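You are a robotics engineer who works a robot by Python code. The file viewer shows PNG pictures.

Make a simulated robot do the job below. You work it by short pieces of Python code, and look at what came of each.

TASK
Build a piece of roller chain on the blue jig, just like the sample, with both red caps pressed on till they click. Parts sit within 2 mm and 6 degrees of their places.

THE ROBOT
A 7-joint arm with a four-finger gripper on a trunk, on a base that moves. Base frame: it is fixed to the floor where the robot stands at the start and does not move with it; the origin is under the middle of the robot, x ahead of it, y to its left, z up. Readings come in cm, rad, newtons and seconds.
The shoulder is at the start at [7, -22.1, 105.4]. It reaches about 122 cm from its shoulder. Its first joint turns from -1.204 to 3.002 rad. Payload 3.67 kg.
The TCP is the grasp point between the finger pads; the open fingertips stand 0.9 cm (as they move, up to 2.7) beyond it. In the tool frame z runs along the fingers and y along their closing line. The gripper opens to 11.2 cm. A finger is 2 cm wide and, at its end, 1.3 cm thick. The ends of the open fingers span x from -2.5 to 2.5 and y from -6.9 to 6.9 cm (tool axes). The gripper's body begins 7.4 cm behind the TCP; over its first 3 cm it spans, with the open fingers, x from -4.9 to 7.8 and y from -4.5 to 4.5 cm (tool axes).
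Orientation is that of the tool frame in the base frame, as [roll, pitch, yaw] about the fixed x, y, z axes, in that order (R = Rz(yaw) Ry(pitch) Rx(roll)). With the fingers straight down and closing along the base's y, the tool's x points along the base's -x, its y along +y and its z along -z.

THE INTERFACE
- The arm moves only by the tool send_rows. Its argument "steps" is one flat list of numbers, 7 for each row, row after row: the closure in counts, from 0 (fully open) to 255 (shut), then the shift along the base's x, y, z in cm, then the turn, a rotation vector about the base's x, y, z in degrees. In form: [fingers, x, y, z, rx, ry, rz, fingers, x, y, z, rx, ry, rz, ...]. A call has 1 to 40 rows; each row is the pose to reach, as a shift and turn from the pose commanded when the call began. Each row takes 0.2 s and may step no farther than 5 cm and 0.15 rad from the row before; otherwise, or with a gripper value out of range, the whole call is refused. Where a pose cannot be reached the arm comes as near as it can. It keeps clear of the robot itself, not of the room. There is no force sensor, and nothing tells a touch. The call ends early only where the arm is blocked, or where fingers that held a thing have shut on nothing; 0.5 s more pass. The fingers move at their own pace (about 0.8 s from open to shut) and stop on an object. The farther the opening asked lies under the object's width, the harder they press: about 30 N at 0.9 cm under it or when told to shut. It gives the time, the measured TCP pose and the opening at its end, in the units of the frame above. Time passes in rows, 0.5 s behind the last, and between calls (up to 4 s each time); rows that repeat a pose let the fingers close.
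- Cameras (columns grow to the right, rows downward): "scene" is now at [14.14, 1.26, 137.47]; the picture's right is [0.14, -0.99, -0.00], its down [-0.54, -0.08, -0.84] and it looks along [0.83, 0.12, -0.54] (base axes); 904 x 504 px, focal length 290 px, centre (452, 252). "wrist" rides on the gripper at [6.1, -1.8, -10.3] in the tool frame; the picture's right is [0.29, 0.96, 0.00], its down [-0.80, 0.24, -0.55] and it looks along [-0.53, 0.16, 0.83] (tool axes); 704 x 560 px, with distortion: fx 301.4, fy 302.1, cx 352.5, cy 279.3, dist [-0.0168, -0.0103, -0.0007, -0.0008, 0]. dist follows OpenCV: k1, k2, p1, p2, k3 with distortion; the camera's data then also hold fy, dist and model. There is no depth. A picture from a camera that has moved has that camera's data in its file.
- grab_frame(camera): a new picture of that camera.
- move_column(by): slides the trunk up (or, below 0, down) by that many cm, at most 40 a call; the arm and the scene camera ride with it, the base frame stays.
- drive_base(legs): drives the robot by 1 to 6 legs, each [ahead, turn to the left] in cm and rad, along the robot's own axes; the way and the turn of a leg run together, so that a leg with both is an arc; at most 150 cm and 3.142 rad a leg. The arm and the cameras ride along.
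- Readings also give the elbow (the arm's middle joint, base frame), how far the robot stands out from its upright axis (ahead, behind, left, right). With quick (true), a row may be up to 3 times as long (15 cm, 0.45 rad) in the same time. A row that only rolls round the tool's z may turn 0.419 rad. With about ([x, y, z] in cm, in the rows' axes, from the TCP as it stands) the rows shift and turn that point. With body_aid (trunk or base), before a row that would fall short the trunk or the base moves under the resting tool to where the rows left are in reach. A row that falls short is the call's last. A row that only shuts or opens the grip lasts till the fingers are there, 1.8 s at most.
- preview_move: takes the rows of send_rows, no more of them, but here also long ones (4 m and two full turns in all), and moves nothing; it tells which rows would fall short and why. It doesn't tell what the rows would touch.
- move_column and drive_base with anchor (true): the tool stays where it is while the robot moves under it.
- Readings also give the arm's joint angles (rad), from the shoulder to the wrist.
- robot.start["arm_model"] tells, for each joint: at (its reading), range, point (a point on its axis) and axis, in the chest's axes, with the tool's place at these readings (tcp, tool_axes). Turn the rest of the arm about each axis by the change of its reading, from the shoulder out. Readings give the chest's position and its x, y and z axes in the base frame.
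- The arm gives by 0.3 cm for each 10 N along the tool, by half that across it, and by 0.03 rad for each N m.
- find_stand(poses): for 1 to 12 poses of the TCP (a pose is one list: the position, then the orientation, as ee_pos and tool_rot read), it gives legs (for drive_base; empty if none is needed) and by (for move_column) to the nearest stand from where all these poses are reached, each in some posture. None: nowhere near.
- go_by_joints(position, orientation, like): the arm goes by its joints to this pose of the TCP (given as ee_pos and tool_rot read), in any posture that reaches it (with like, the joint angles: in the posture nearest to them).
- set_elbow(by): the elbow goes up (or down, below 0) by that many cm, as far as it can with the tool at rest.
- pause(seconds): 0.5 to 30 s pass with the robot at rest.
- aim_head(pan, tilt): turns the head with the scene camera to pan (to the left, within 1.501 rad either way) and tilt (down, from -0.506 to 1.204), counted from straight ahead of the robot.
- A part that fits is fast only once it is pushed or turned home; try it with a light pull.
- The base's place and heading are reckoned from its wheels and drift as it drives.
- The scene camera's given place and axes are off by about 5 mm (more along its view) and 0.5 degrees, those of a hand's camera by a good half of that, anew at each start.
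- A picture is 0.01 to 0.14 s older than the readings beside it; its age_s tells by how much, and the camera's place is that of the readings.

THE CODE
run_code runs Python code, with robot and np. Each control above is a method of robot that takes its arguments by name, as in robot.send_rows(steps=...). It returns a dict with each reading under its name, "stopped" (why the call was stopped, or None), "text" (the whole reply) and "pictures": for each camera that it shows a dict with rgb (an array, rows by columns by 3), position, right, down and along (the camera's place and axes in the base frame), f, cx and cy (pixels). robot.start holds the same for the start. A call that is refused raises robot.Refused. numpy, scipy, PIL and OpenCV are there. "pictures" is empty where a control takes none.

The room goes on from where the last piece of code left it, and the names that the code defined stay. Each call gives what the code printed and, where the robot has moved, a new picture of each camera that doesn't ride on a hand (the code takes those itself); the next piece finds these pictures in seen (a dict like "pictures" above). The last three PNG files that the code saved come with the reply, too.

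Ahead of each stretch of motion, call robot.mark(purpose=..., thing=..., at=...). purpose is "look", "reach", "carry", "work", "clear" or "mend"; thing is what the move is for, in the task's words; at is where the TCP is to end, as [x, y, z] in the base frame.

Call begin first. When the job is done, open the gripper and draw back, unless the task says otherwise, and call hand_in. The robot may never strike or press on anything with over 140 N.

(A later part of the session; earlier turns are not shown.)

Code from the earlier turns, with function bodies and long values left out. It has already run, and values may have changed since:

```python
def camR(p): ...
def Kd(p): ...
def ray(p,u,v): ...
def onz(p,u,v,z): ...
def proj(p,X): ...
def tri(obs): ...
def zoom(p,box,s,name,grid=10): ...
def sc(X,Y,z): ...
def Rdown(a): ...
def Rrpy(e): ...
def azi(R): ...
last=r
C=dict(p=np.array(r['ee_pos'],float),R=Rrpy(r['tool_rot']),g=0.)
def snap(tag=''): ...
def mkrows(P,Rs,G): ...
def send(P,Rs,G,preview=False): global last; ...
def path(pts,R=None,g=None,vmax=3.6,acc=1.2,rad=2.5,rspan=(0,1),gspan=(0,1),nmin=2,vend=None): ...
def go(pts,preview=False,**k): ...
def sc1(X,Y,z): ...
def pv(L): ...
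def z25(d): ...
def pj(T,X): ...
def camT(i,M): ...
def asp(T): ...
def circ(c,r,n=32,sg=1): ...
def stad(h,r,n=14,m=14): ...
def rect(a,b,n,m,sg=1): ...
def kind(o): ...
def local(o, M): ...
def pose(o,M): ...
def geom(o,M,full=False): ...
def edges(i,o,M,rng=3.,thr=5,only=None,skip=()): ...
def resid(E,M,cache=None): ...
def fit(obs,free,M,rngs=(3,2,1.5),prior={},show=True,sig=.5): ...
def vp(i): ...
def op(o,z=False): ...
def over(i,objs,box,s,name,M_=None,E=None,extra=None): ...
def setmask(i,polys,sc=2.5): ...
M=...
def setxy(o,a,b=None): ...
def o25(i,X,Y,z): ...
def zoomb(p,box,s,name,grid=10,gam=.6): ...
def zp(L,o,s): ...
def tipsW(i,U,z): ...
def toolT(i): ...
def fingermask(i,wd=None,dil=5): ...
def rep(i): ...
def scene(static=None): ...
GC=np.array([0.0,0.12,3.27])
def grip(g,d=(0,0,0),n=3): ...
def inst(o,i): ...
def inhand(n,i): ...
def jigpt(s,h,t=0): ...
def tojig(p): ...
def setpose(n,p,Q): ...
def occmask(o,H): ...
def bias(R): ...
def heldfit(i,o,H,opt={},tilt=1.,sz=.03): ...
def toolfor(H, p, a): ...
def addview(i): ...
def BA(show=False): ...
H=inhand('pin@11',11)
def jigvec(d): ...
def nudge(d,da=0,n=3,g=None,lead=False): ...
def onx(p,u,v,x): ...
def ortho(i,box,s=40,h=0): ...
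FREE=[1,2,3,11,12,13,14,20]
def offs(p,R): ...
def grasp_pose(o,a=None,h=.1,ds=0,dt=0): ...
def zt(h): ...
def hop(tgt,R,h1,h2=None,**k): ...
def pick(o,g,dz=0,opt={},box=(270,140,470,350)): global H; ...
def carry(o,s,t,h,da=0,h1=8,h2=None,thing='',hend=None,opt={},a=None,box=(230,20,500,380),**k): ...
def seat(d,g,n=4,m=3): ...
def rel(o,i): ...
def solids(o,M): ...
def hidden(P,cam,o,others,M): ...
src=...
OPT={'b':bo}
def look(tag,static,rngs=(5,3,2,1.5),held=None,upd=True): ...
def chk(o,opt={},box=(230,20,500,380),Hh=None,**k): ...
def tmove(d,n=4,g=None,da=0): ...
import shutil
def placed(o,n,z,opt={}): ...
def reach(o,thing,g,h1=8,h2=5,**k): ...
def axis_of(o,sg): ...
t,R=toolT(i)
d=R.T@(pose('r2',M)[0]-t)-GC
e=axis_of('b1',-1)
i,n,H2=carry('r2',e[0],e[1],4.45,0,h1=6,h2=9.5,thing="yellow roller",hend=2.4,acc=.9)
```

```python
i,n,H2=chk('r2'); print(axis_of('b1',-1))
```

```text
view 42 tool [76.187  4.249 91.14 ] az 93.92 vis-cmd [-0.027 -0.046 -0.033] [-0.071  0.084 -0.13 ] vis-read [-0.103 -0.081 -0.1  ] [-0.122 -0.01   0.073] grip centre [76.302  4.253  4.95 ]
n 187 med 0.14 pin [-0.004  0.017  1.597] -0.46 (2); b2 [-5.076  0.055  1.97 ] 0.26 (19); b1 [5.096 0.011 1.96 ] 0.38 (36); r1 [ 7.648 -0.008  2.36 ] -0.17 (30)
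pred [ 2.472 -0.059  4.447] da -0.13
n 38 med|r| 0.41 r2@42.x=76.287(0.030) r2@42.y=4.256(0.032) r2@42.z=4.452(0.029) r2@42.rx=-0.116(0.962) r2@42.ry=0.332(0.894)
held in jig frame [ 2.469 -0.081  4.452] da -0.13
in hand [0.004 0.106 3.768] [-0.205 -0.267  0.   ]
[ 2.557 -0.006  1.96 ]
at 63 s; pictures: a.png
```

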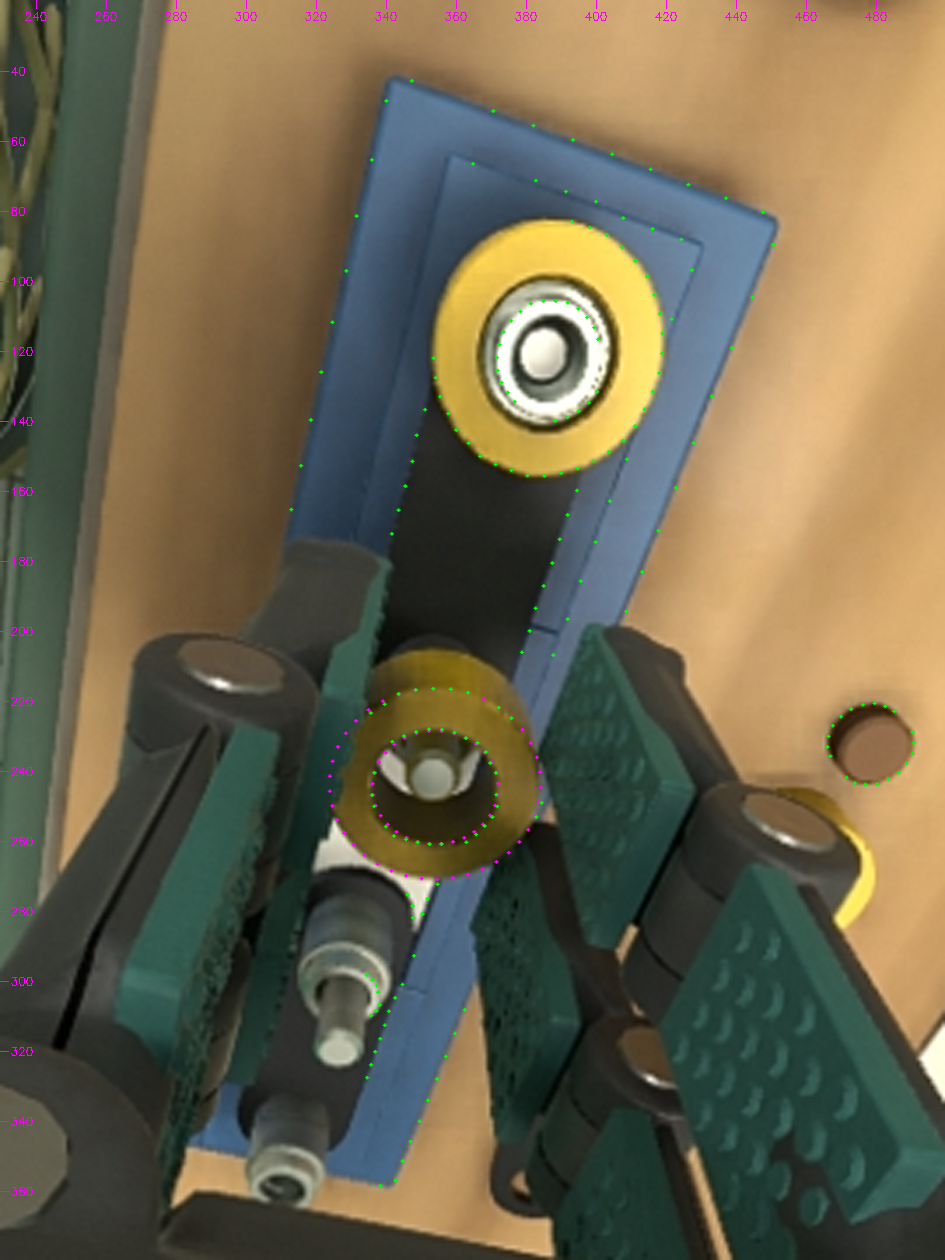

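```python
def roller_down(o,e,n,gain=.45):
    c=tojig(pose(n,M)[0]); d=(e-c)*gain
    nudge([d[0],d[1],3.55-c[2]],0,n=5,lead=True)
    i,n,H2=chk(o); c=tojig(pose(n,M)[0])
    if c[2]>3.7 or abs(H2[0][0]-H[0][0])>.07: print('NOT IN'); return i,n,False
    FREE.append(i); d=(e-c)*gain
    nudge([d[0],d[1],2.41-c[2]],0,n=4)
    robot.mark(purpose="clear",thing="yellow roller",at=list(C['p']))
    grip(170)
    i,n,H2=chk(o,tilt=1,sz=.2); FREE.append(i)
    placed(o,n,2.36,OPT['r']); return i,n,True
i,n,ok=roller_down('r2',axis_of('b1',-1),n)
```

```text
rows 5 t 64.2 stopped None | cmd [76.178  4.333 90.271] ee [76.3, 4.44, 90.36] d [0.122 0.107 0.089] rot err deg [-0.063  0.087 -0.202] az 93.85 g 208.0 w 2.66 q [2.637, 0.051, 0.688, 2.238, -0.623, -0.625, 2.641]
view 43 tool [76.104  4.342 90.195] az 93.97 vis-cmd [-0.074  0.009 -0.076] [-0.111  0.149 -0.079] vis-read [-0.196 -0.098 -0.165] [-0.047  0.062  0.123] grip centre [76.215  4.344  4.005]
n 185 med 0.16 pin [-0.004  0.018  1.597] -0.47 (4); b2 [-5.079  0.053  1.97 ] 0.27 (22); b1 [5.106 0.01  1.96 ] 0.49 (36); r1 [ 7.646 -0.017  2.36 ] -0.17 (28)
pred [2.568 0.023 3.501] da -0.08
n 31 med|r| 0.41 r2@43.x=76.202(0.029) r2@43.y=4.350(0.034) r2@43.z=3.506(0.030) r2@43.rx=-0.019(0.961) r2@43.ry=0.280(0.928)
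held in jig frame [ 2.569 -0.002  3.506] da -0.08
in hand [0.008 0.109 3.769] [-0.176 -0.18   0.001]
rows 4 t 65.3 stopped None | cmd [76.18   4.328 89.174] ee [76.22, 4.32, 89.23] d [ 0.04  -0.008  0.056] rot err deg [-0.063  0.087 -0.202] az 93.85 g 208.0 w 2.66 q [2.627, 0.035, 0.675, 2.239, -0.627, -0.602, 2.644]
rows 3 t 66.2 stopped None | cmd [76.18   4.328 89.174] ee [76.26, 4.34, 89.21] d [0.08  0.012 0.036] rot err deg [-0.063  0.087 -0.202] az 93.85 g 170.0 w 3.73 q [2.627, 0.033, 0.675, 2.239, -0.627, -0.6, 2.644]
view 44 tool [76.1    4.405 89.121] az 93.95 vis-cmd [-0.08   0.077 -0.054] [-0.142  0.16  -0.105] vis-read [-0.16   0.065 -0.089] [-0.079  0.074  0.097] grip centre [76.21   4.405  2.93 ]
n 197 med 0.16 pin [-0.004  0.015  1.597] -0.45 (6); b2 [-5.077  0.046  1.97 ] 0.27 (28); b1 [5.108 0.006 1.96 ] 0.47 (38); r1 [ 7.648 -0.018  2.36 ] -0.17 (28)
pred [2.629 0.023 2.427] da -0.10
n 41 med|r| 0.34 r2@44.x=76.170(0.034) r2@44.y=4.372(0.056) r2@44.z=2.408(0.106) r2@44.rx=0.069(0.933) r2@44.ry=-0.126(0.962)
held in jig frame [2.592 0.028 2.408] da -0.10
in hand [-0.029  0.079  3.793] [-0.101  0.257 -0.   ]
n 24 med|r| 0.15 r2@44.x=76.188(0.014) r2@44.y=4.330(0.017)
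r2 [2.549 0.013 2.36 ] -0.10490371381435182
at 66 s; pictures: scene, a.png
```

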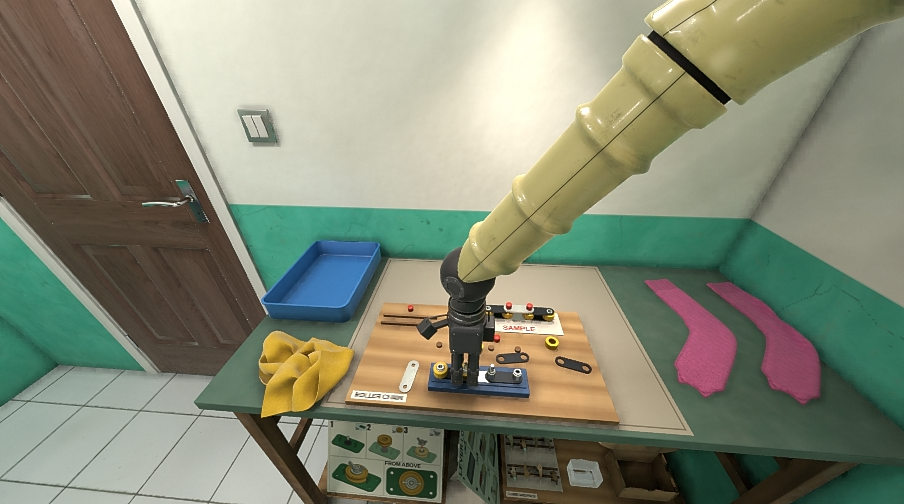

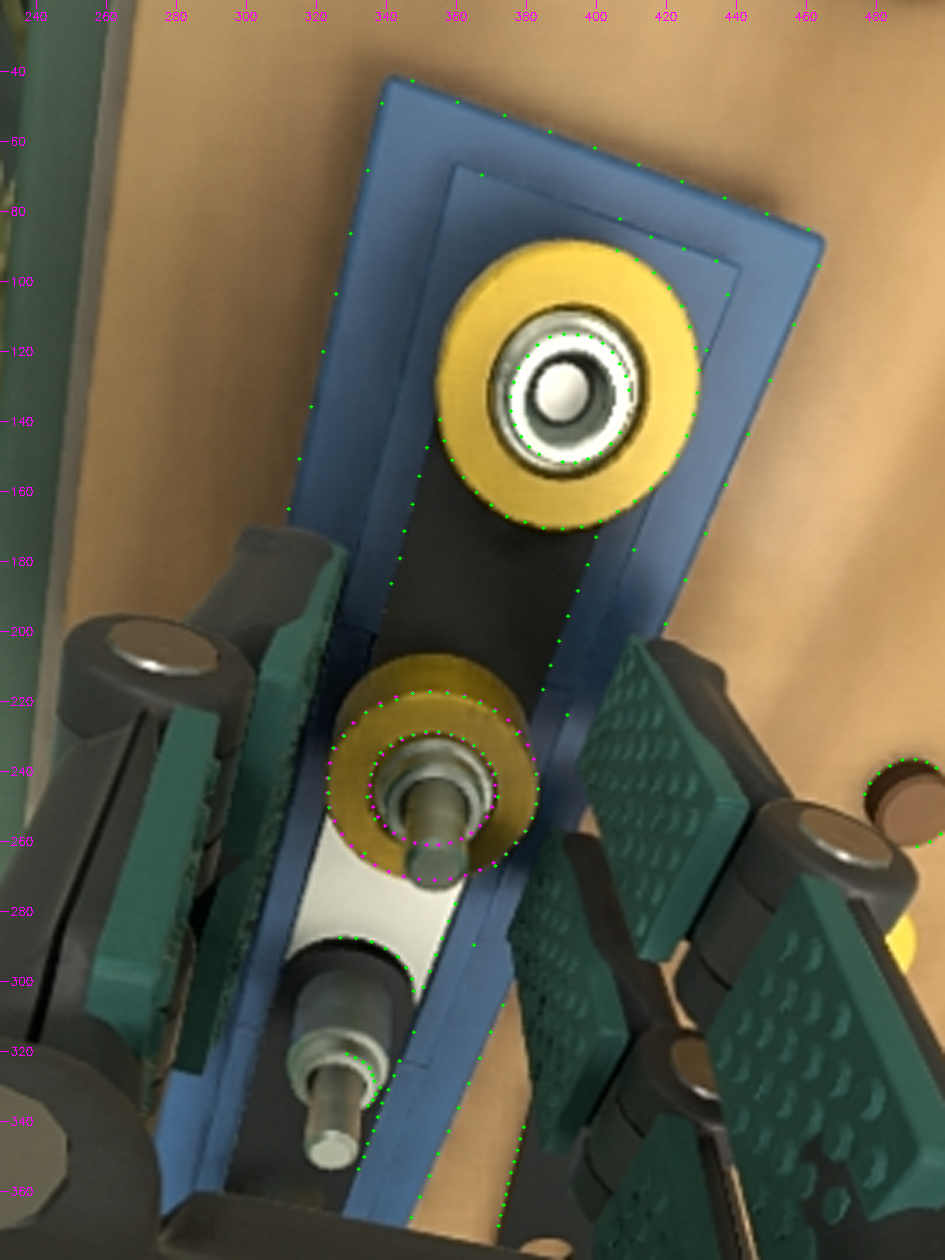

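```python
def roller_fetch(o,b,sg,h,r1,r2,c1,c2,g=170):
    i=reach(o,"yellow roller",g,a=94,h=h,h1=r1,h2=r2)
    t,R=toolT(i); d=R.T@(pose(o,M)[0]-t)-GC
    assert np.abs(d[:2]).max()<.2 and abs(d[2]-h)<.15
    i,n=pick(o,208,0,box=(290,180,430,310))
    assert 2.4<last['gripper_width']<2.9
    e=axis_of(b,sg); print(e)
    i,n,H2=carry(o,e[0],e[1],4.45,0,h1=c1,h2=c2,thing="yellow roller",hend=2.4,acc=.9)
    print(axis_of(b,sg)); return i,n
i,n=roller_fetch('r3','b2',1,.62,8,7,7,9.5)
```

```text
every row is in reach
rows 8 t 68.3 stopped None | cmd [84.395  2.611 86.848] ee [84.34, 2.59, 86.77] d [-0.055 -0.021 -0.078] rot err deg [-0.063  0.087 -0.15 ] az 93.85 g 170.0 w 3.73 q [2.508, 0.066, 0.604, 2.096, -0.682, -0.648, 2.56]
view 45 tool [84.295  2.641 86.702] az 93.95 vis-cmd [-0.1    0.031 -0.146] [-0.08   0.134 -0.046] vis-read [-0.045  0.051 -0.068] [-0.016  0.047  0.103] grip centre [84.407  2.645  0.512]
n 359 med 0.18 pin [-0.008  0.003  1.597] -0.63 (53); b2 [-5.072  0.063  1.97 ] 0.22 (48); b1 [5.134 0.032 1.96 ] 0.43 (33); r1 [ 7.626 -0.003  2.36 ] -0.17 (10); r2 [2.546 0.053 2.36 ] -0.10 (27)
r3 rel. to tips [0.    0.017 0.512] da -93.95
rows 3 t 69.4 stopped None | cmd [84.395  2.611 86.848] ee [84.39, 2.66, 86.78] d [-0.005  0.049 -0.068] rot err deg [ 0.051  0.095 -0.149] az 93.85 g 208.0 w 2.63 q [2.508, 0.066, 0.606, 2.094, -0.681, -0.649, 2.559]
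view 46 tool [84.328  2.705 86.74 ] az 93.96 vis-cmd [-0.067  0.094 -0.108] [-0.074  0.169 -0.038] vis-read [-0.062  0.045 -0.04 ] [-0.125  0.074  0.111] grip centre [84.438  2.709  0.55 ]
n 274 med 0.17 pin [-0.009  0.005  1.597] -0.53 (50); b2 [-5.07   0.069  1.97 ] 0.15 (47); b1 [5.138 0.031 1.96 ] 0.47 (33); r1 [ 7.632 -0.005  2.36 ] -0.17 (10); r2 [2.548 0.049 2.36 ] -0.10 (28)
n 42 med|r| 0.29 r3@46.x=84.444(0.013) r3@46.y=2.682(0.012)
in hand [-0.027  0.126  3.82 ] [-0.174  0.062 -0.   ]
[-2.532  0.075  1.97 ]
every row is in reach
rows 10 t 71.8 stopped None | cmd [76.447 -0.748 91.235] ee [76.44, -0.63, 91.18] d [-0.007  0.118 -0.055] rot err deg [-0.186  0.194 -0.202] az 93.85 g 208.0 w 2.63 q [2.667, 0.141, 0.627, 2.286, -0.665, -0.644, 2.597]
view 47 tool [76.327 -0.713 91.123] az 93.94 vis-cmd [-0.121  0.035 -0.111] [-0.128  0.18  -0.115] vis-read [-0.113 -0.083 -0.057] [ 0.058 -0.013  0.088] grip centre [76.436 -0.712  4.933]
n 261 med 0.15 pin [-0.001  0.015  1.597] -0.57 (34); b2 [-5.068  0.066  1.97 ] 0.26 (25); b1 [5.128 0.031 1.96 ] 0.53 (34); r1 [ 7.641 -0.006  2.36 ] -0.17 (12); r2 [2.558 0.04  2.36 ] -0.10 (24)
pred [-2.526  0.118  4.383] da -0.11
n 39 med|r| 0.41 r3@47.x=76.449(0.028) r3@47.y=-0.771(0.030) r3@47.z=4.389(0.029) r3@47.rx=-0.170(0.949) r3@47.ry=0.726(0.861)
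held in jig frame [-2.557  0.113  4.389] da -0.11
in hand [-0.058  0.13   3.814] [-0.359 -0.611  0.001]
[-2.53   0.078  1.97 ]
at 72 s; pictures: scene, b.png, a.png
```

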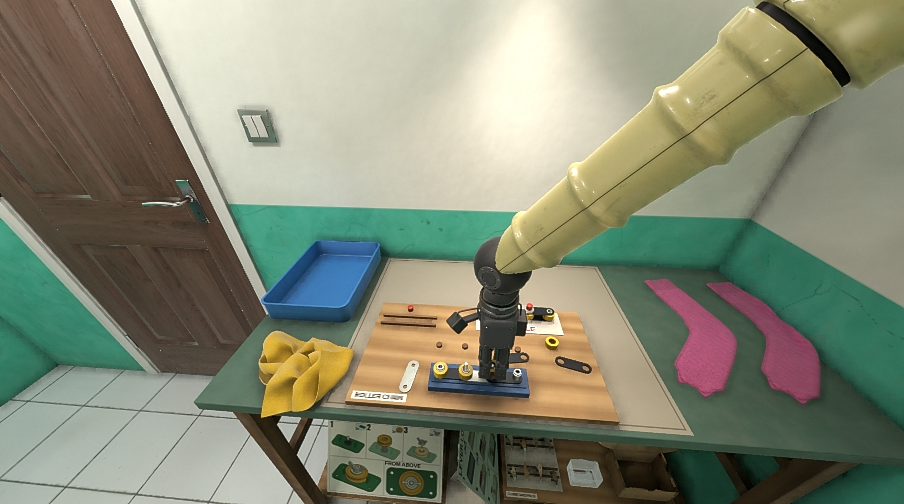

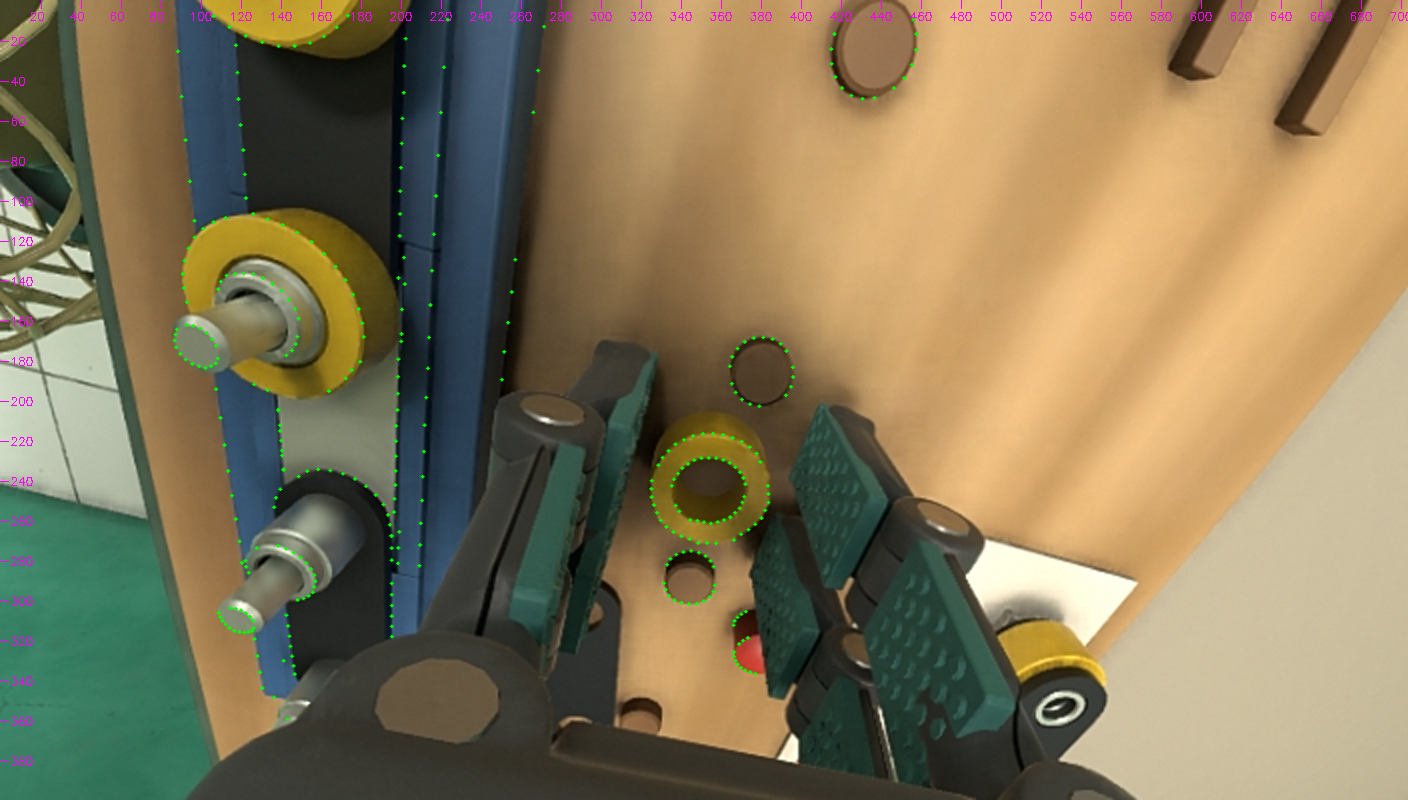

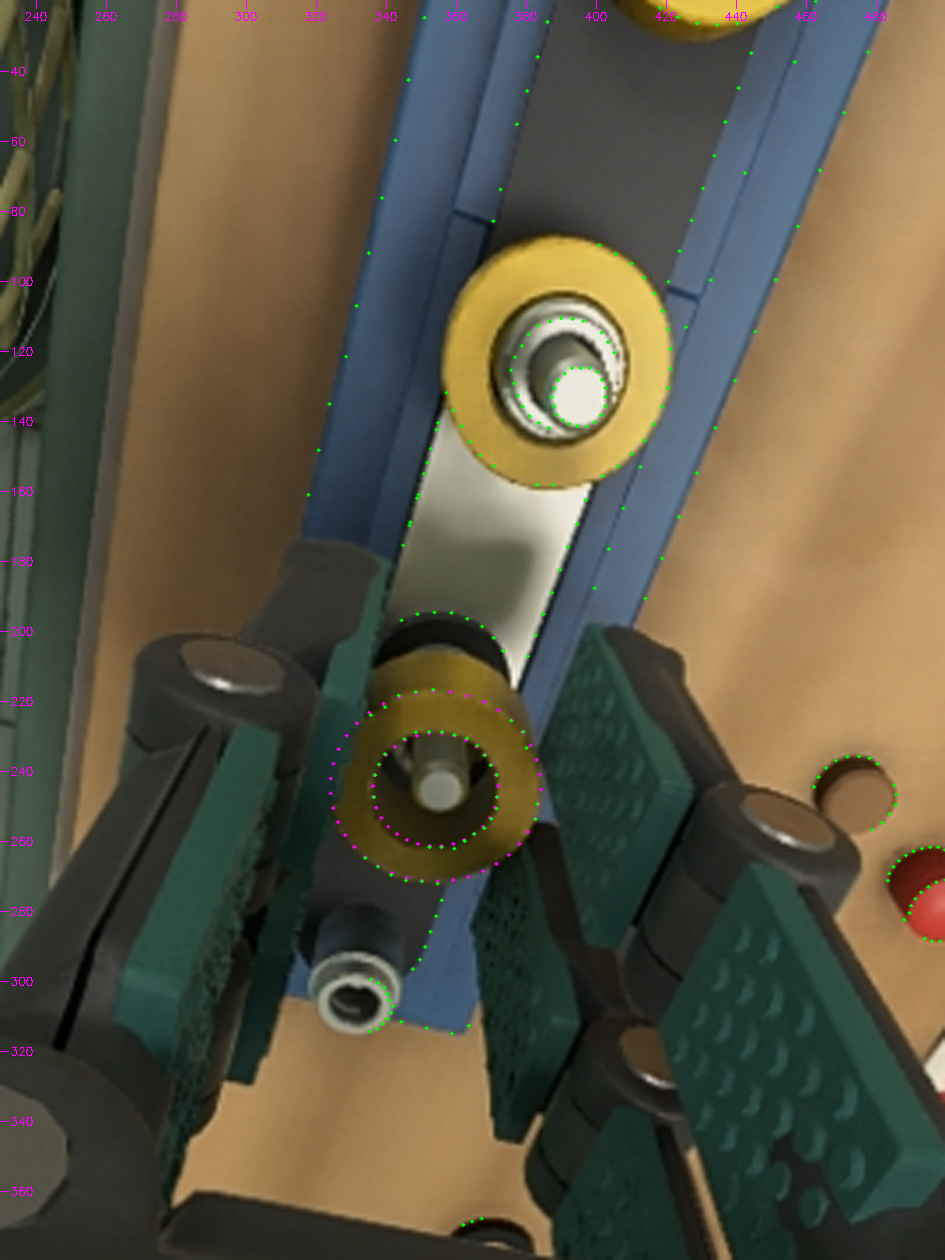

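```python
i,n,ok=roller_down('r3',axis_of('b2',1)-[0,.02,0],n)
```

```text
rows 5 t 73.2 stopped None | cmd [76.471 -0.734 90.395] ee [76.46, -0.76, 90.45] d [-0.011 -0.026  0.055] rot err deg [-0.063  0.087 -0.202] az 93.85 g 208.0 w 2.63 q [2.658, 0.129, 0.618, 2.288, -0.67, -0.623, 2.601]
view 48 tool [76.356 -0.714 90.383] az 93.91 vis-cmd [-0.115  0.02  -0.012] [-0.079  0.158 -0.14 ] vis-read [-0.104  0.046 -0.067] [-0.015  0.071  0.062] grip centre [76.467 -0.71   4.193]
n 251 med 0.15 pin [0.002 0.018 1.597] -0.63 (33); b2 [-5.066  0.067  1.97 ] 0.30 (22); b1 [5.121 0.017 1.96 ] 0.66 (30); r1 [ 7.64  -0.006  2.36 ] -0.17 (10); r2 [2.562 0.039 2.36 ] -0.10 (27)
pred [-2.526  0.087  3.643] da -0.14
n 39 med|r| 0.54 r3@48.x=76.488(0.028) r3@48.y=-0.781(0.029) r3@48.z=3.649(0.029) r3@48.rx=-0.090(0.952) r3@48.ry=0.551(0.872)
held in jig frame [-2.57   0.075  3.649] da -0.14
in hand [-0.072  0.138  3.813] [-0.253 -0.484  0.001]
rows 4 t 74.2 stopped None | cmd [76.478 -0.715 89.156] ee [76.43, -0.73, 89.19] d [-0.048 -0.015  0.034] rot err deg [-0.178  0.079 -0.202] az 93.85 g 208.0 w 2.63 q [2.644, 0.11, 0.606, 2.29, -0.677, -0.595, 2.604]
rows 3 t 75.2 stopped None | cmd [76.478 -0.715 89.156] ee [76.44, -0.76, 89.18] d [-0.038 -0.045  0.024] rot err deg [-0.063  0.087 -0.202] az 93.85 g 170.0 w 3.72 q [2.644, 0.11, 0.604, 2.29, -0.677, -0.593, 2.604]
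view 49 tool [76.424 -0.719 89.148] az 93.90 vis-cmd [-0.054 -0.004 -0.008] [-0.111  0.148 -0.149] vis-read [-0.016  0.041 -0.032] [-0.048  0.061  0.053] grip centre [76.535 -0.718  2.958]
n 231 med 0.15 pin [0.005 0.019 1.597] -0.67 (35); b2 [-5.063  0.067  1.97 ] 0.28 (21); b1 [5.108 0.015 1.96 ] 0.65 (28); r1 [ 7.644 -0.006  2.36 ] -0.17 (7); r2 [2.564 0.039 2.36 ] -0.10 (26)
pred [-2.538  0.02   2.408] da -0.15
n 45 med|r| 0.21 r3@49.x=76.489(0.031) r3@49.y=-0.645(0.056) r3@49.z=2.487(0.092) r3@49.rx=-0.124(0.896) r3@49.ry=0.280(0.916)
held in jig frame [-2.434  0.064  2.487] da -0.15
in hand [0.077 0.081 3.741] [-0.279 -0.179  0.   ]
n 32 med|r| 0.37 r3@49.x=76.515(0.015) r3@49.y=-0.717(0.017)
r3 [-2.509  0.043  2.36 ] -0.14951980826654676
at 75 s; pictures: scene, a.png
```

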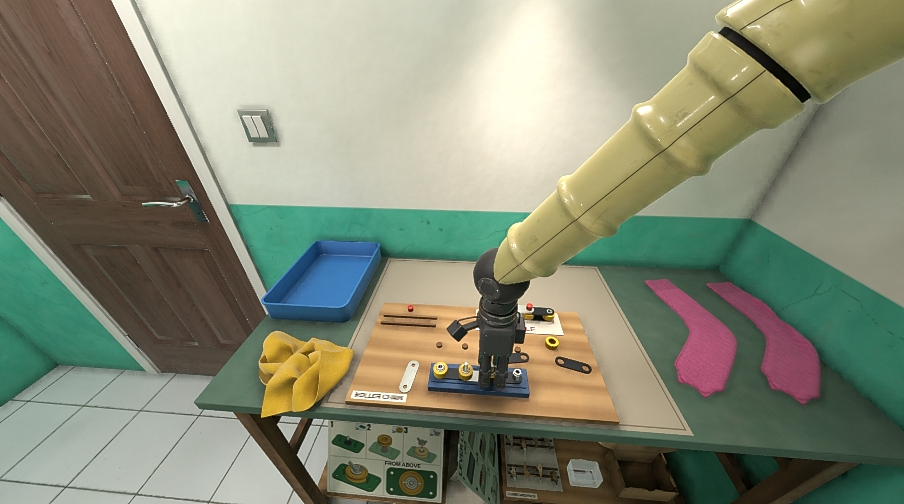

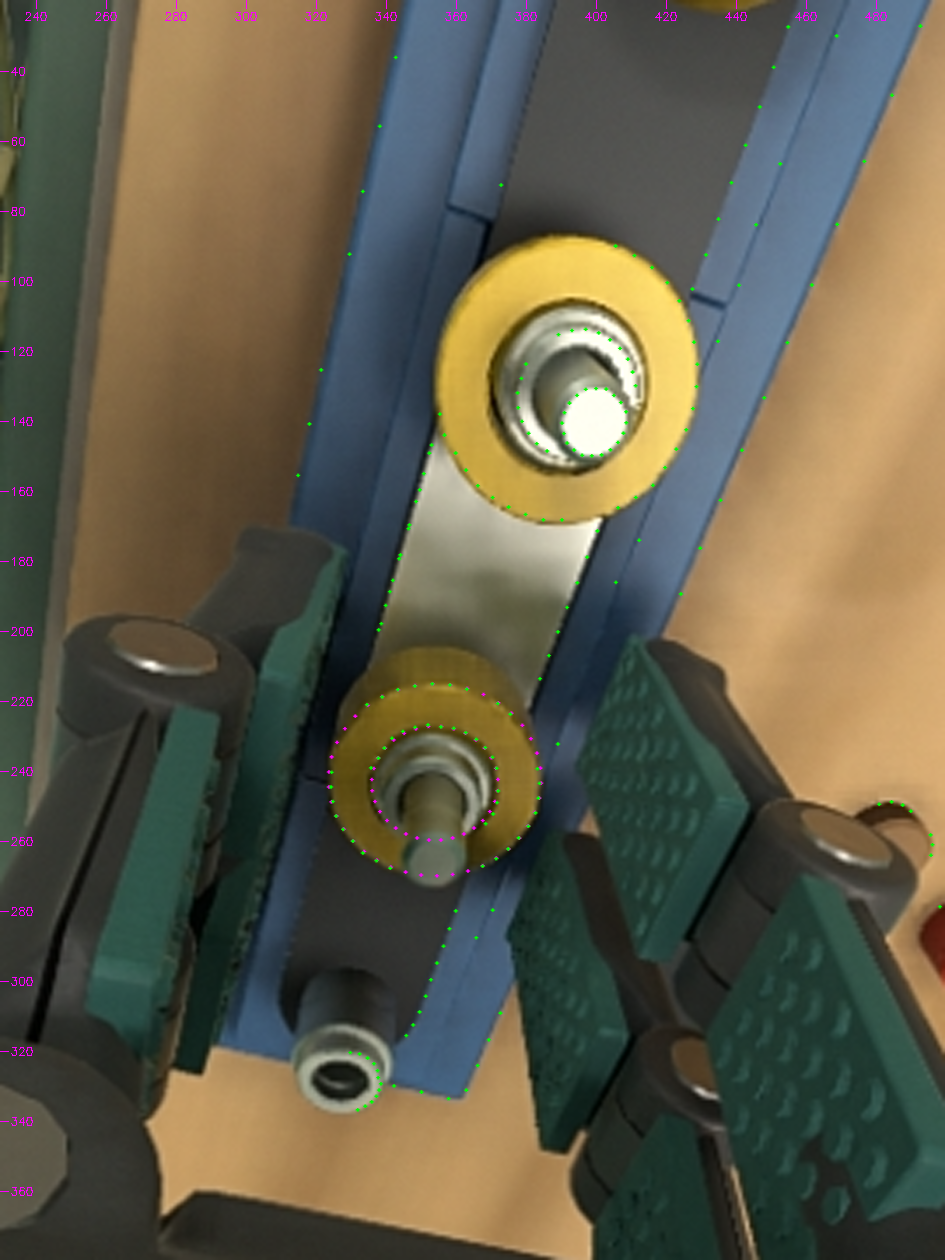

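```python
i,n=roller_fetch('r4','b2',-1,.62,8,6,6,8)
```

```text
every row is in reach
rows 12 t 77.9 stopped None | cmd [ 88.04  -14.368  86.864] ee [88.19, -14.35, 86.82] d [ 0.15   0.018 -0.044] rot err deg [-0.186  0.194 -0.15 ] az 93.85 g 170.0 w 3.72 q [2.534, 0.328, 0.403, 2.131, -0.819, -0.696, 2.368]
view 50 tool [ 88.052 -14.313  86.724] az 93.93 vis-cmd [ 0.012  0.055 -0.14 ] [-0.141  0.28  -0.069] vis-read [-0.138  0.037 -0.096] [0.045 0.087 0.08 ] grip centre [ 88.156 -14.313   0.534]
n 142 med 0.16 pin [0.005 0.019 1.597] -0.67 (0); b2 [-5.063  0.067  1.97 ] 0.28 (0); b1 [5.108 0.015 1.96 ] 0.65 (0); r1 [ 7.644 -0.006  2.36 ] -0.17 (0); r2 [2.564 0.039 2.36 ] -0.10 (0); r3 [-2.509  0.043  2.36 ] -0.15 (0)
r4 rel. to tips [-0.021 -0.082  0.534] da -93.93
rows 3 t 79.1 stopped None | cmd [ 88.04  -14.368  86.864] ee [88.17, -14.35, 86.85] d [ 0.13   0.018 -0.014] rot err deg [-0.071  0.201 -0.15 ] az 93.85 g 208.0 w 2.64 q [2.534, 0.328, 0.403, 2.131, -0.817, -0.696, 2.367]
view 51 tool [ 88.034 -14.314  86.758] az 93.93 vis-cmd [-0.005  0.054 -0.107] [-0.08   0.294 -0.068] vis-read [-0.136  0.036 -0.092] [-0.008  0.093  0.082] grip centre [ 88.137 -14.311   0.567]
n 94 med 0.13 pin [0.005 0.019 1.597] -0.67 (0); b2 [-5.063  0.067  1.97 ] 0.28 (0); b1 [5.108 0.015 1.96 ] 0.65 (0); r1 [ 7.644 -0.006  2.36 ] -0.17 (0); r2 [2.564 0.039 2.36 ] -0.10 (0); r3 [-2.509  0.043  2.36 ] -0.15 (0)
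n 47 med|r| 0.14 r4@51.x=88.114(0.014) r4@51.y=-14.278(0.010)
in hand [0.035 0.102 3.837] [-0.299  0.059 -0.   ]
[-7.601  0.054  1.97 ]
every row is in reach
rows 10 t 81.6 stopped None | cmd [76.851 -5.861 91.26 ] ee [76.8, -5.83, 91.47] d [-0.051  0.031  0.21 ] rot err deg [-0.071  0.201 -0.202] az 93.85 g 208.0 w 2.64 q [2.69, 0.222, 0.548, 2.321, -0.71, -0.651, 2.543]
view 52 tool [76.767 -5.839 91.271] az 93.89 vis-cmd [-0.084  0.022  0.011] [-0.075  0.294 -0.16 ] vis-read [-0.033 -0.009 -0.199] [-0.003  0.093  0.042] grip centre [76.87  -5.835  5.08 ]
n 309 med 0.14 pin [0.003 0.021 1.597] -0.65 (38); b2 [-5.063  0.069  1.97 ] 0.34 (31); b1 [5.108 0.015 1.96 ] 0.65 (0); r1 [ 7.644 -0.006  2.36 ] -0.17 (0); r2 [2.552 0.038 2.36 ] -0.10 (11); r3 [-2.498  0.047  2.36 ] -0.15 (28)
pred [-7.604  0.072  4.513] da -0.16
n 33 med|r| 0.24 r4@52.x=76.859(0.029) r4@52.y=-5.803(0.032) r4@52.z=4.514(0.029) r4@52.rx=-0.081(0.956) r4@52.ry=0.047(0.911)
held in jig frame [-7.606  0.06   4.514] da -0.16
in hand [0.033 0.114 3.836] [-0.38   0.007  0.   ]
[-7.601  0.053  1.97 ]
at 82 s; pictures: scene, b.png, a.png
```

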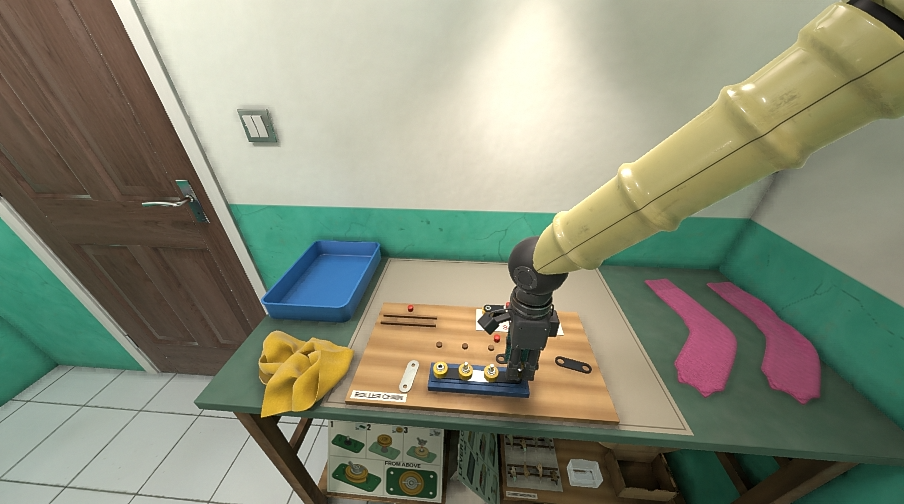

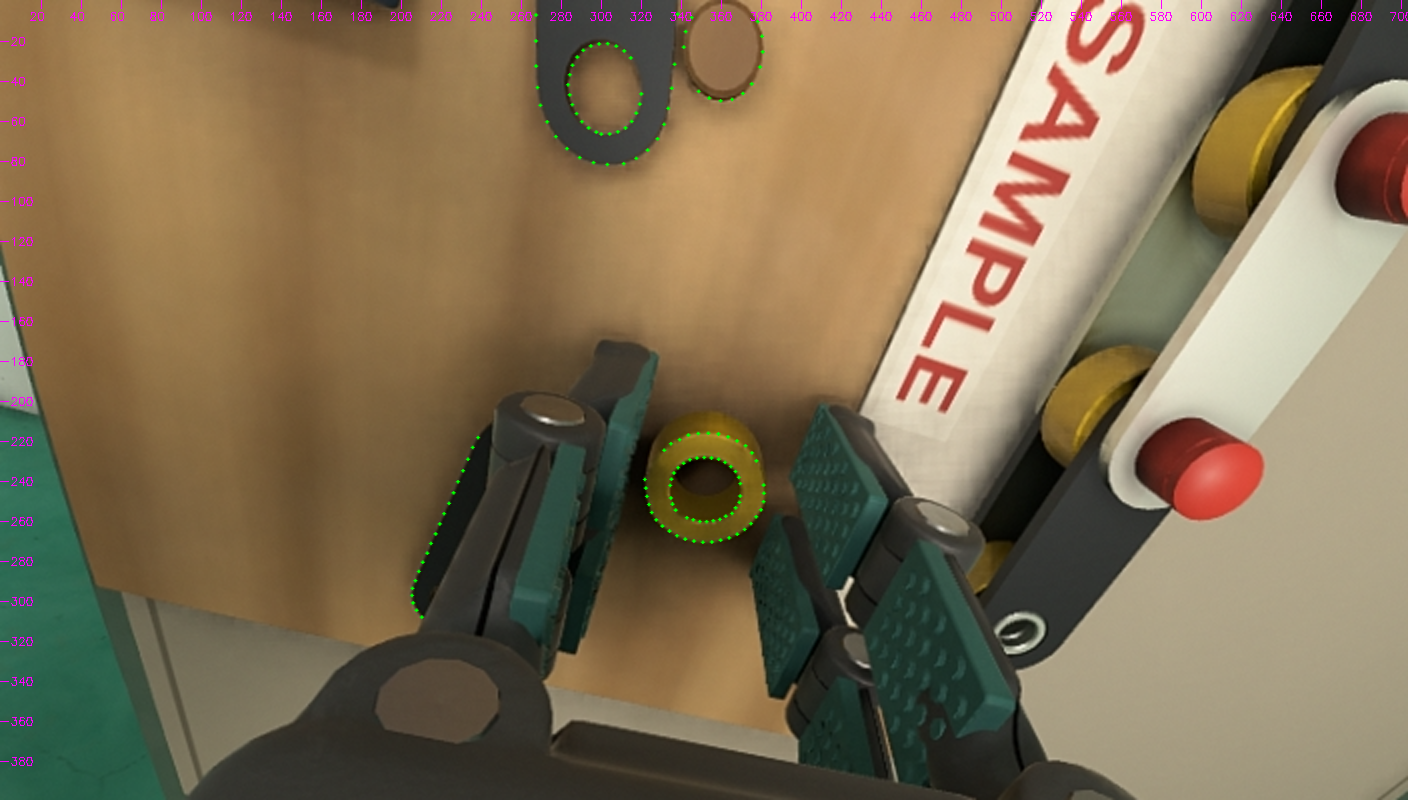

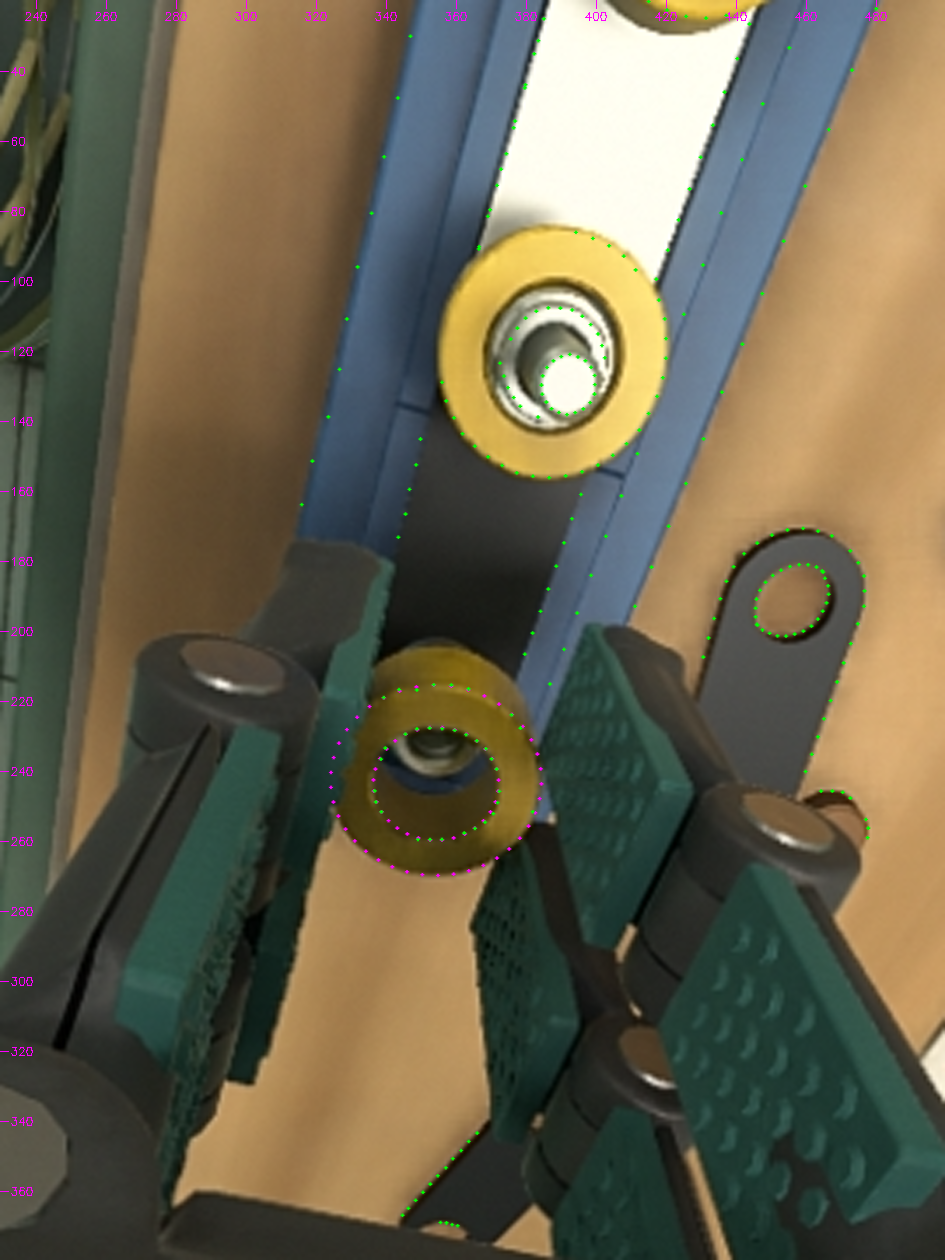

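```python
i,n,ok=roller_down('r4',axis_of('b2',-1)-[0,.02,0],n)
```

```text
rows 5 t 82.9 stopped None | cmd [76.863 -5.858 90.296] ee [76.76, -5.83, 90.41] d [-0.103  0.028  0.114] rot err deg [-0.071  0.201 -0.202] az 93.85 g 208.0 w 2.64 q [2.679, 0.206, 0.538, 2.327, -0.717, -0.627, 2.546]
view 53 tool [76.741 -5.844 90.326] az 93.93 vis-cmd [-0.122  0.014  0.03 ] [-0.116  0.277 -0.125] vis-read [-0.019 -0.014 -0.084] [-0.044  0.076  0.077] grip centre [76.845 -5.842  4.136]
n 287 med 0.14 pin [0.002 0.019 1.597] -0.65 (38); b2 [-5.064  0.058  1.97 ] 0.31 (26); b1 [5.108 0.015 1.96 ] 0.65 (0); r1 [ 7.644 -0.006  2.36 ] -0.17 (0); r2 [2.549 0.036 2.36 ] -0.10 (9); r3 [-2.497  0.05   2.36 ] -0.15 (28)
pred [-7.61   0.097  3.569] da -0.13
n 36 med|r| 0.23 r4@53.x=76.822(0.028) r4@53.y=-5.804(0.032) r4@53.z=3.570(0.029) r4@53.rx=-0.102(0.950) r4@53.ry=0.204(0.898)
held in jig frame [-7.604  0.096  3.57 ] da -0.13
in hand [0.04  0.103 3.836] [-0.387 -0.108  0.   ]
rows 4 t 84.1 stopped None | cmd [76.891 -5.854 89.136] ee [76.88, -5.82, 89.22] d [-0.011  0.034  0.084] rot err deg [-0.071  0.201 -0.202] az 93.85 g 208.0 w 2.64 q [2.66, 0.192, 0.529, 2.328, -0.735, -0.6, 2.56]
rows 3 t 84.8 stopped None | cmd [76.891 -5.854 89.136] ee [76.9, -5.77, 89.19] d [0.009 0.084 0.054] rot err deg [ 0.064 -0.087 -0.087] az 93.97 g 170.0 w 3.77 q [2.662, 0.19, 0.527, 2.33, -0.737, -0.593, 2.562]
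view 54 tool [76.786 -5.772 89.139] az 93.91 vis-cmd [-0.105  0.082  0.003] [ 0.057 -0.008 -0.138] vis-read [-0.114 -0.002 -0.051] [-0.006  0.079 -0.05 ] grip centre [76.907 -5.76   2.949]
n 274 med 0.14 pin [0.003 0.017 1.597] -0.64 (38); b2 [-5.074  0.059  1.97 ] 0.27 (25); b1 [5.108 0.015 1.96 ] 0.65 (0); r1 [ 7.644 -0.006  2.36 ] -0.17 (0); r2 [2.546 0.037 2.36 ] -0.10 (7); r3 [-2.499  0.047  2.36 ] -0.15 (24)
pred [-7.531  0.027  2.382] da -0.14
n 43 med|r| 0.20 r4@54.x=76.889(0.032) r4@54.y=-5.777(0.053) r4@54.z=2.382(0.094) r4@54.rx=-0.303(0.899) r4@54.ry=-0.030(0.943)
held in jig frame [-7.581  0.028  2.382] da -0.14
in hand [-0.015  0.102  3.837] [-0.291 -0.027 -0.   ]
n 28 med|r| 0.13 r4@54.x=76.887(0.013) r4@54.y=-5.796(0.015)
r4 [-7.601  0.031  2.36 ] -0.13776736271965717
at 85 s; pictures: scene, a.png
```

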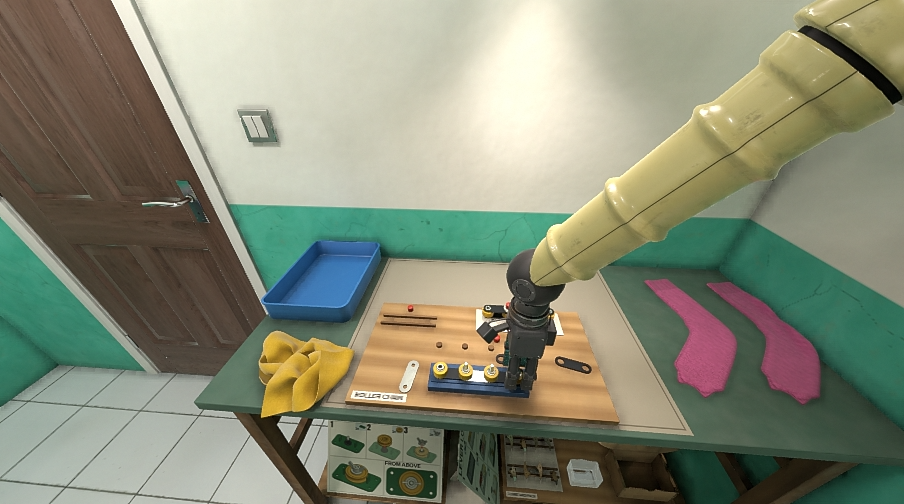

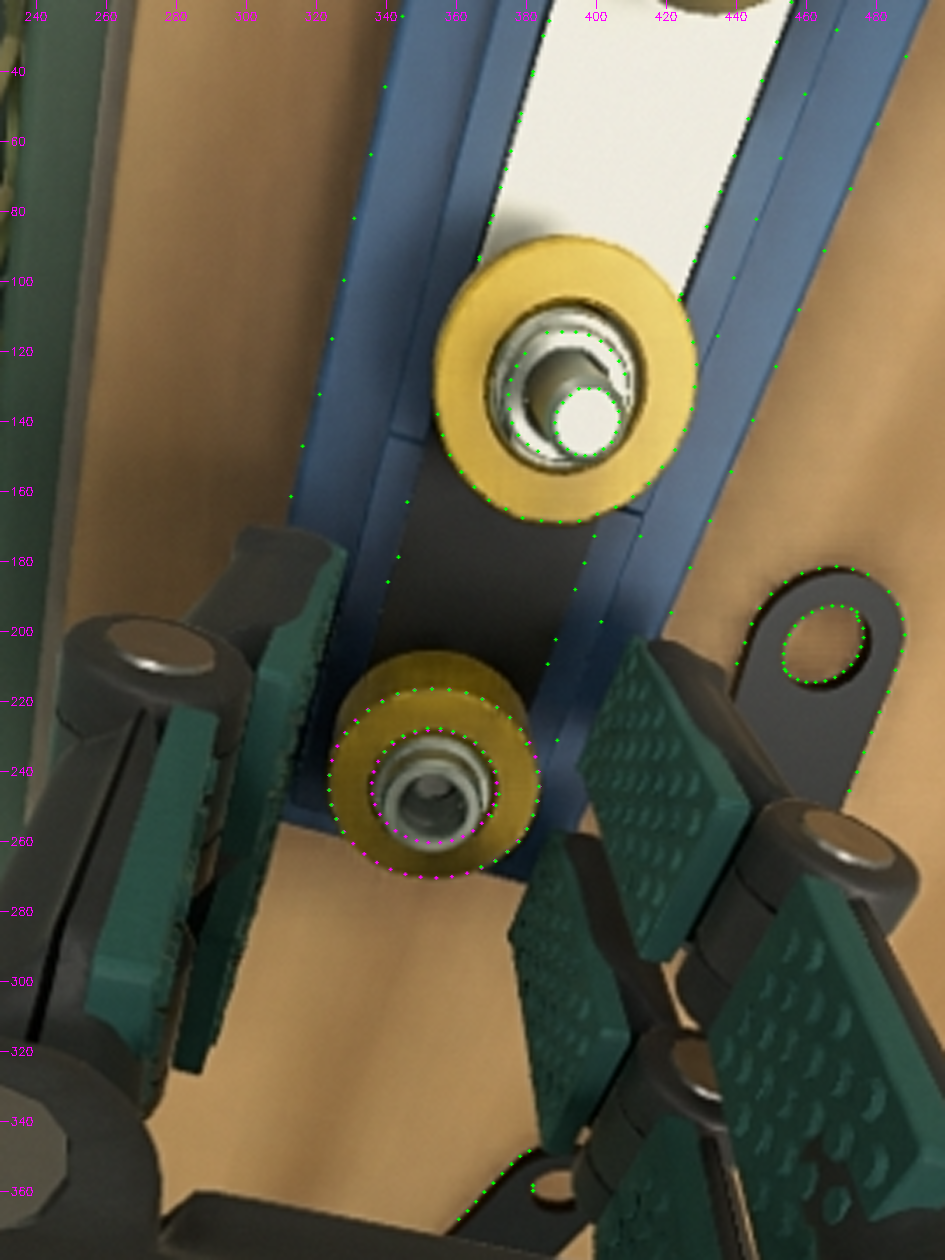

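```python
i=reach('p2',"black top plate",178,h=.1,h1=7,h2=5)
```

```text
every row is in reach
rows 9 t 87.1 stopped None | cmd [ 83.196 -18.29   86.344] ee [83.26, -18.28, 86.43] d [0.064 0.01  0.086] rot err deg [-0.05   0.044  0.271] az 78.95 g 178.0 w 3.44 q [2.628, 0.314, 0.279, 2.257, -0.791, -0.59, 2.569]
view 55 tool [ 83.132 -18.233  86.298] az 78.97 vis-cmd [-0.064  0.057 -0.046] [-0.163  0.19   0.291] vis-read [-0.128  0.047 -0.132] [-0.114  0.145  0.019] grip centre [ 83.239 -18.266   0.108]
n 67 med 0.13 pin [0.003 0.017 1.597] -0.64 (0); b2 [-5.074  0.059  1.97 ] 0.27 (0); b1 [5.108 0.015 1.96 ] 0.65 (0); r1 [ 7.644 -0.006  2.36 ] -0.17 (0); r2 [2.546 0.037 2.36 ] -0.10 (0); r3 [-2.499  0.047  2.36 ] -0.15 (0); r4 [-7.601  0.031  2.36 ] -0.14 (0)
p2 rel. to tips [-0.024  0.006  0.108] da -0.29
at 87 s; pictures: scene, b.png
```

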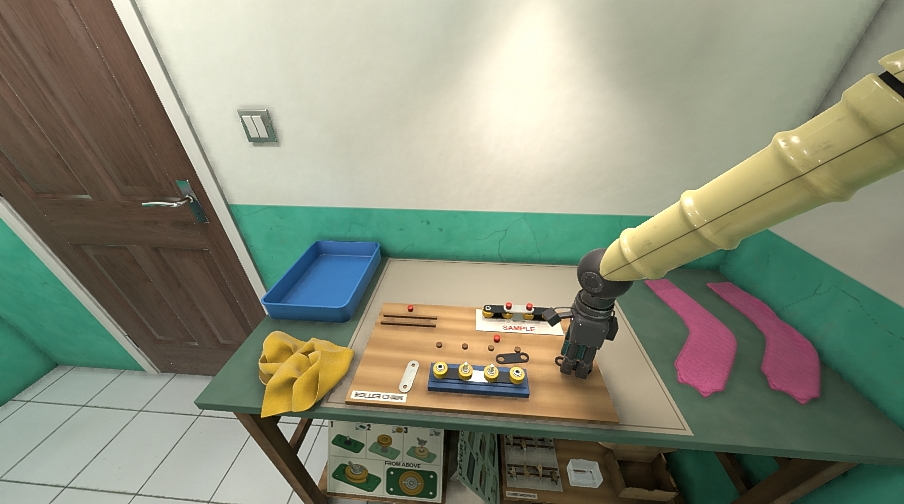

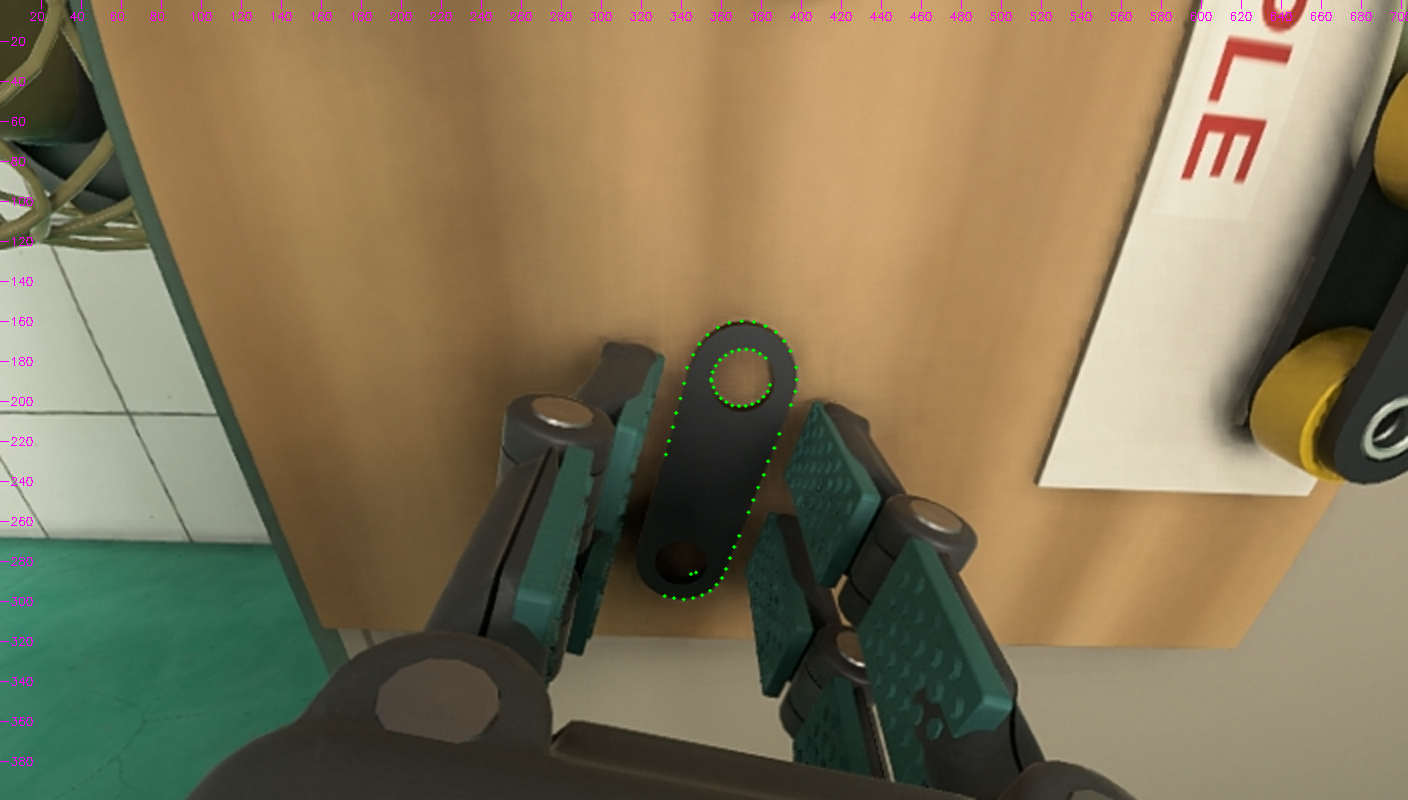

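```python
src=src.replace("        off=np.r_[0,np.cumsum","        if not E: return E\n        off=np.r_[0,np.cumsum").replace("    return out\ndef fit","    return out or [np.zeros(1)]\ndef fit").replace("for j,rr in zip(sel,","for j,rr in zip(sel,")
exec(src)
i,n=pick('p2',212,-.02)
n,E2,H2=heldfit(i,'p2',H,tilt=.3,sz=.06)
over(i,[n],(290,140,430,320),6,'a.png',E=E2)
```

```text
rows 3 t 88.4 stopped None | cmd [ 83.196 -18.29   86.324] ee [83.2, -18.31, 86.4] d [ 0.004 -0.02   0.076] rot err deg [-0.083  0.168 -0.13 ] az 78.55 g 212.0 w 2.4 q [2.628, 0.314, 0.276, 2.257, -0.787, -0.588, 2.573]
view 56 tool [ 82.993 -18.318  86.264] az 78.50 vis-cmd [-0.203 -0.028 -0.06 ] [-0.127  0.281 -0.178] vis-read [-0.207 -0.008 -0.136] [-0.044  0.113 -0.048] grip centre [ 83.094 -18.349   0.073]
n 0 med 0.00 pin [0.003 0.017 1.597] -0.64 (0); b2 [-5.074  0.059  1.97 ] 0.27 (0); b1 [5.108 0.015 1.96 ] 0.65 (0); r1 [ 7.644 -0.006  2.36 ] -0.17 (0); r2 [2.546 0.037 2.36 ] -0.10 (0); r3 [-2.499  0.047  2.36 ] -0.15 (0); r4 [-7.601  0.031  2.36 ] -0.14 (0)
n 49 med|r| 0.14 p2@56.x=83.078(0.016) p2@56.y=-18.337(0.010) p2@56.a=78.561(0.351)
in hand [0.009 0.102 3.343] [-0.25   0.18  -0.057]
pred [-20.548  -5.258   0.   ] da -15.49
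n 49 med|r| 0.14 p2@56.x=83.077(0.019) p2@56.y=-18.335(0.018) p2@56.a=78.547(0.393) p2@56.z=0.005(0.047) p2@56.rx=-0.009(0.298) p2@56.ry=-0.010(0.283)
held in jig frame [-20.546  -5.257   0.005] da -15.51
in hand [0.011 0.1   3.339] [-0.26   0.19  -0.043]
at 88 s; pictures: scene, a.png
```

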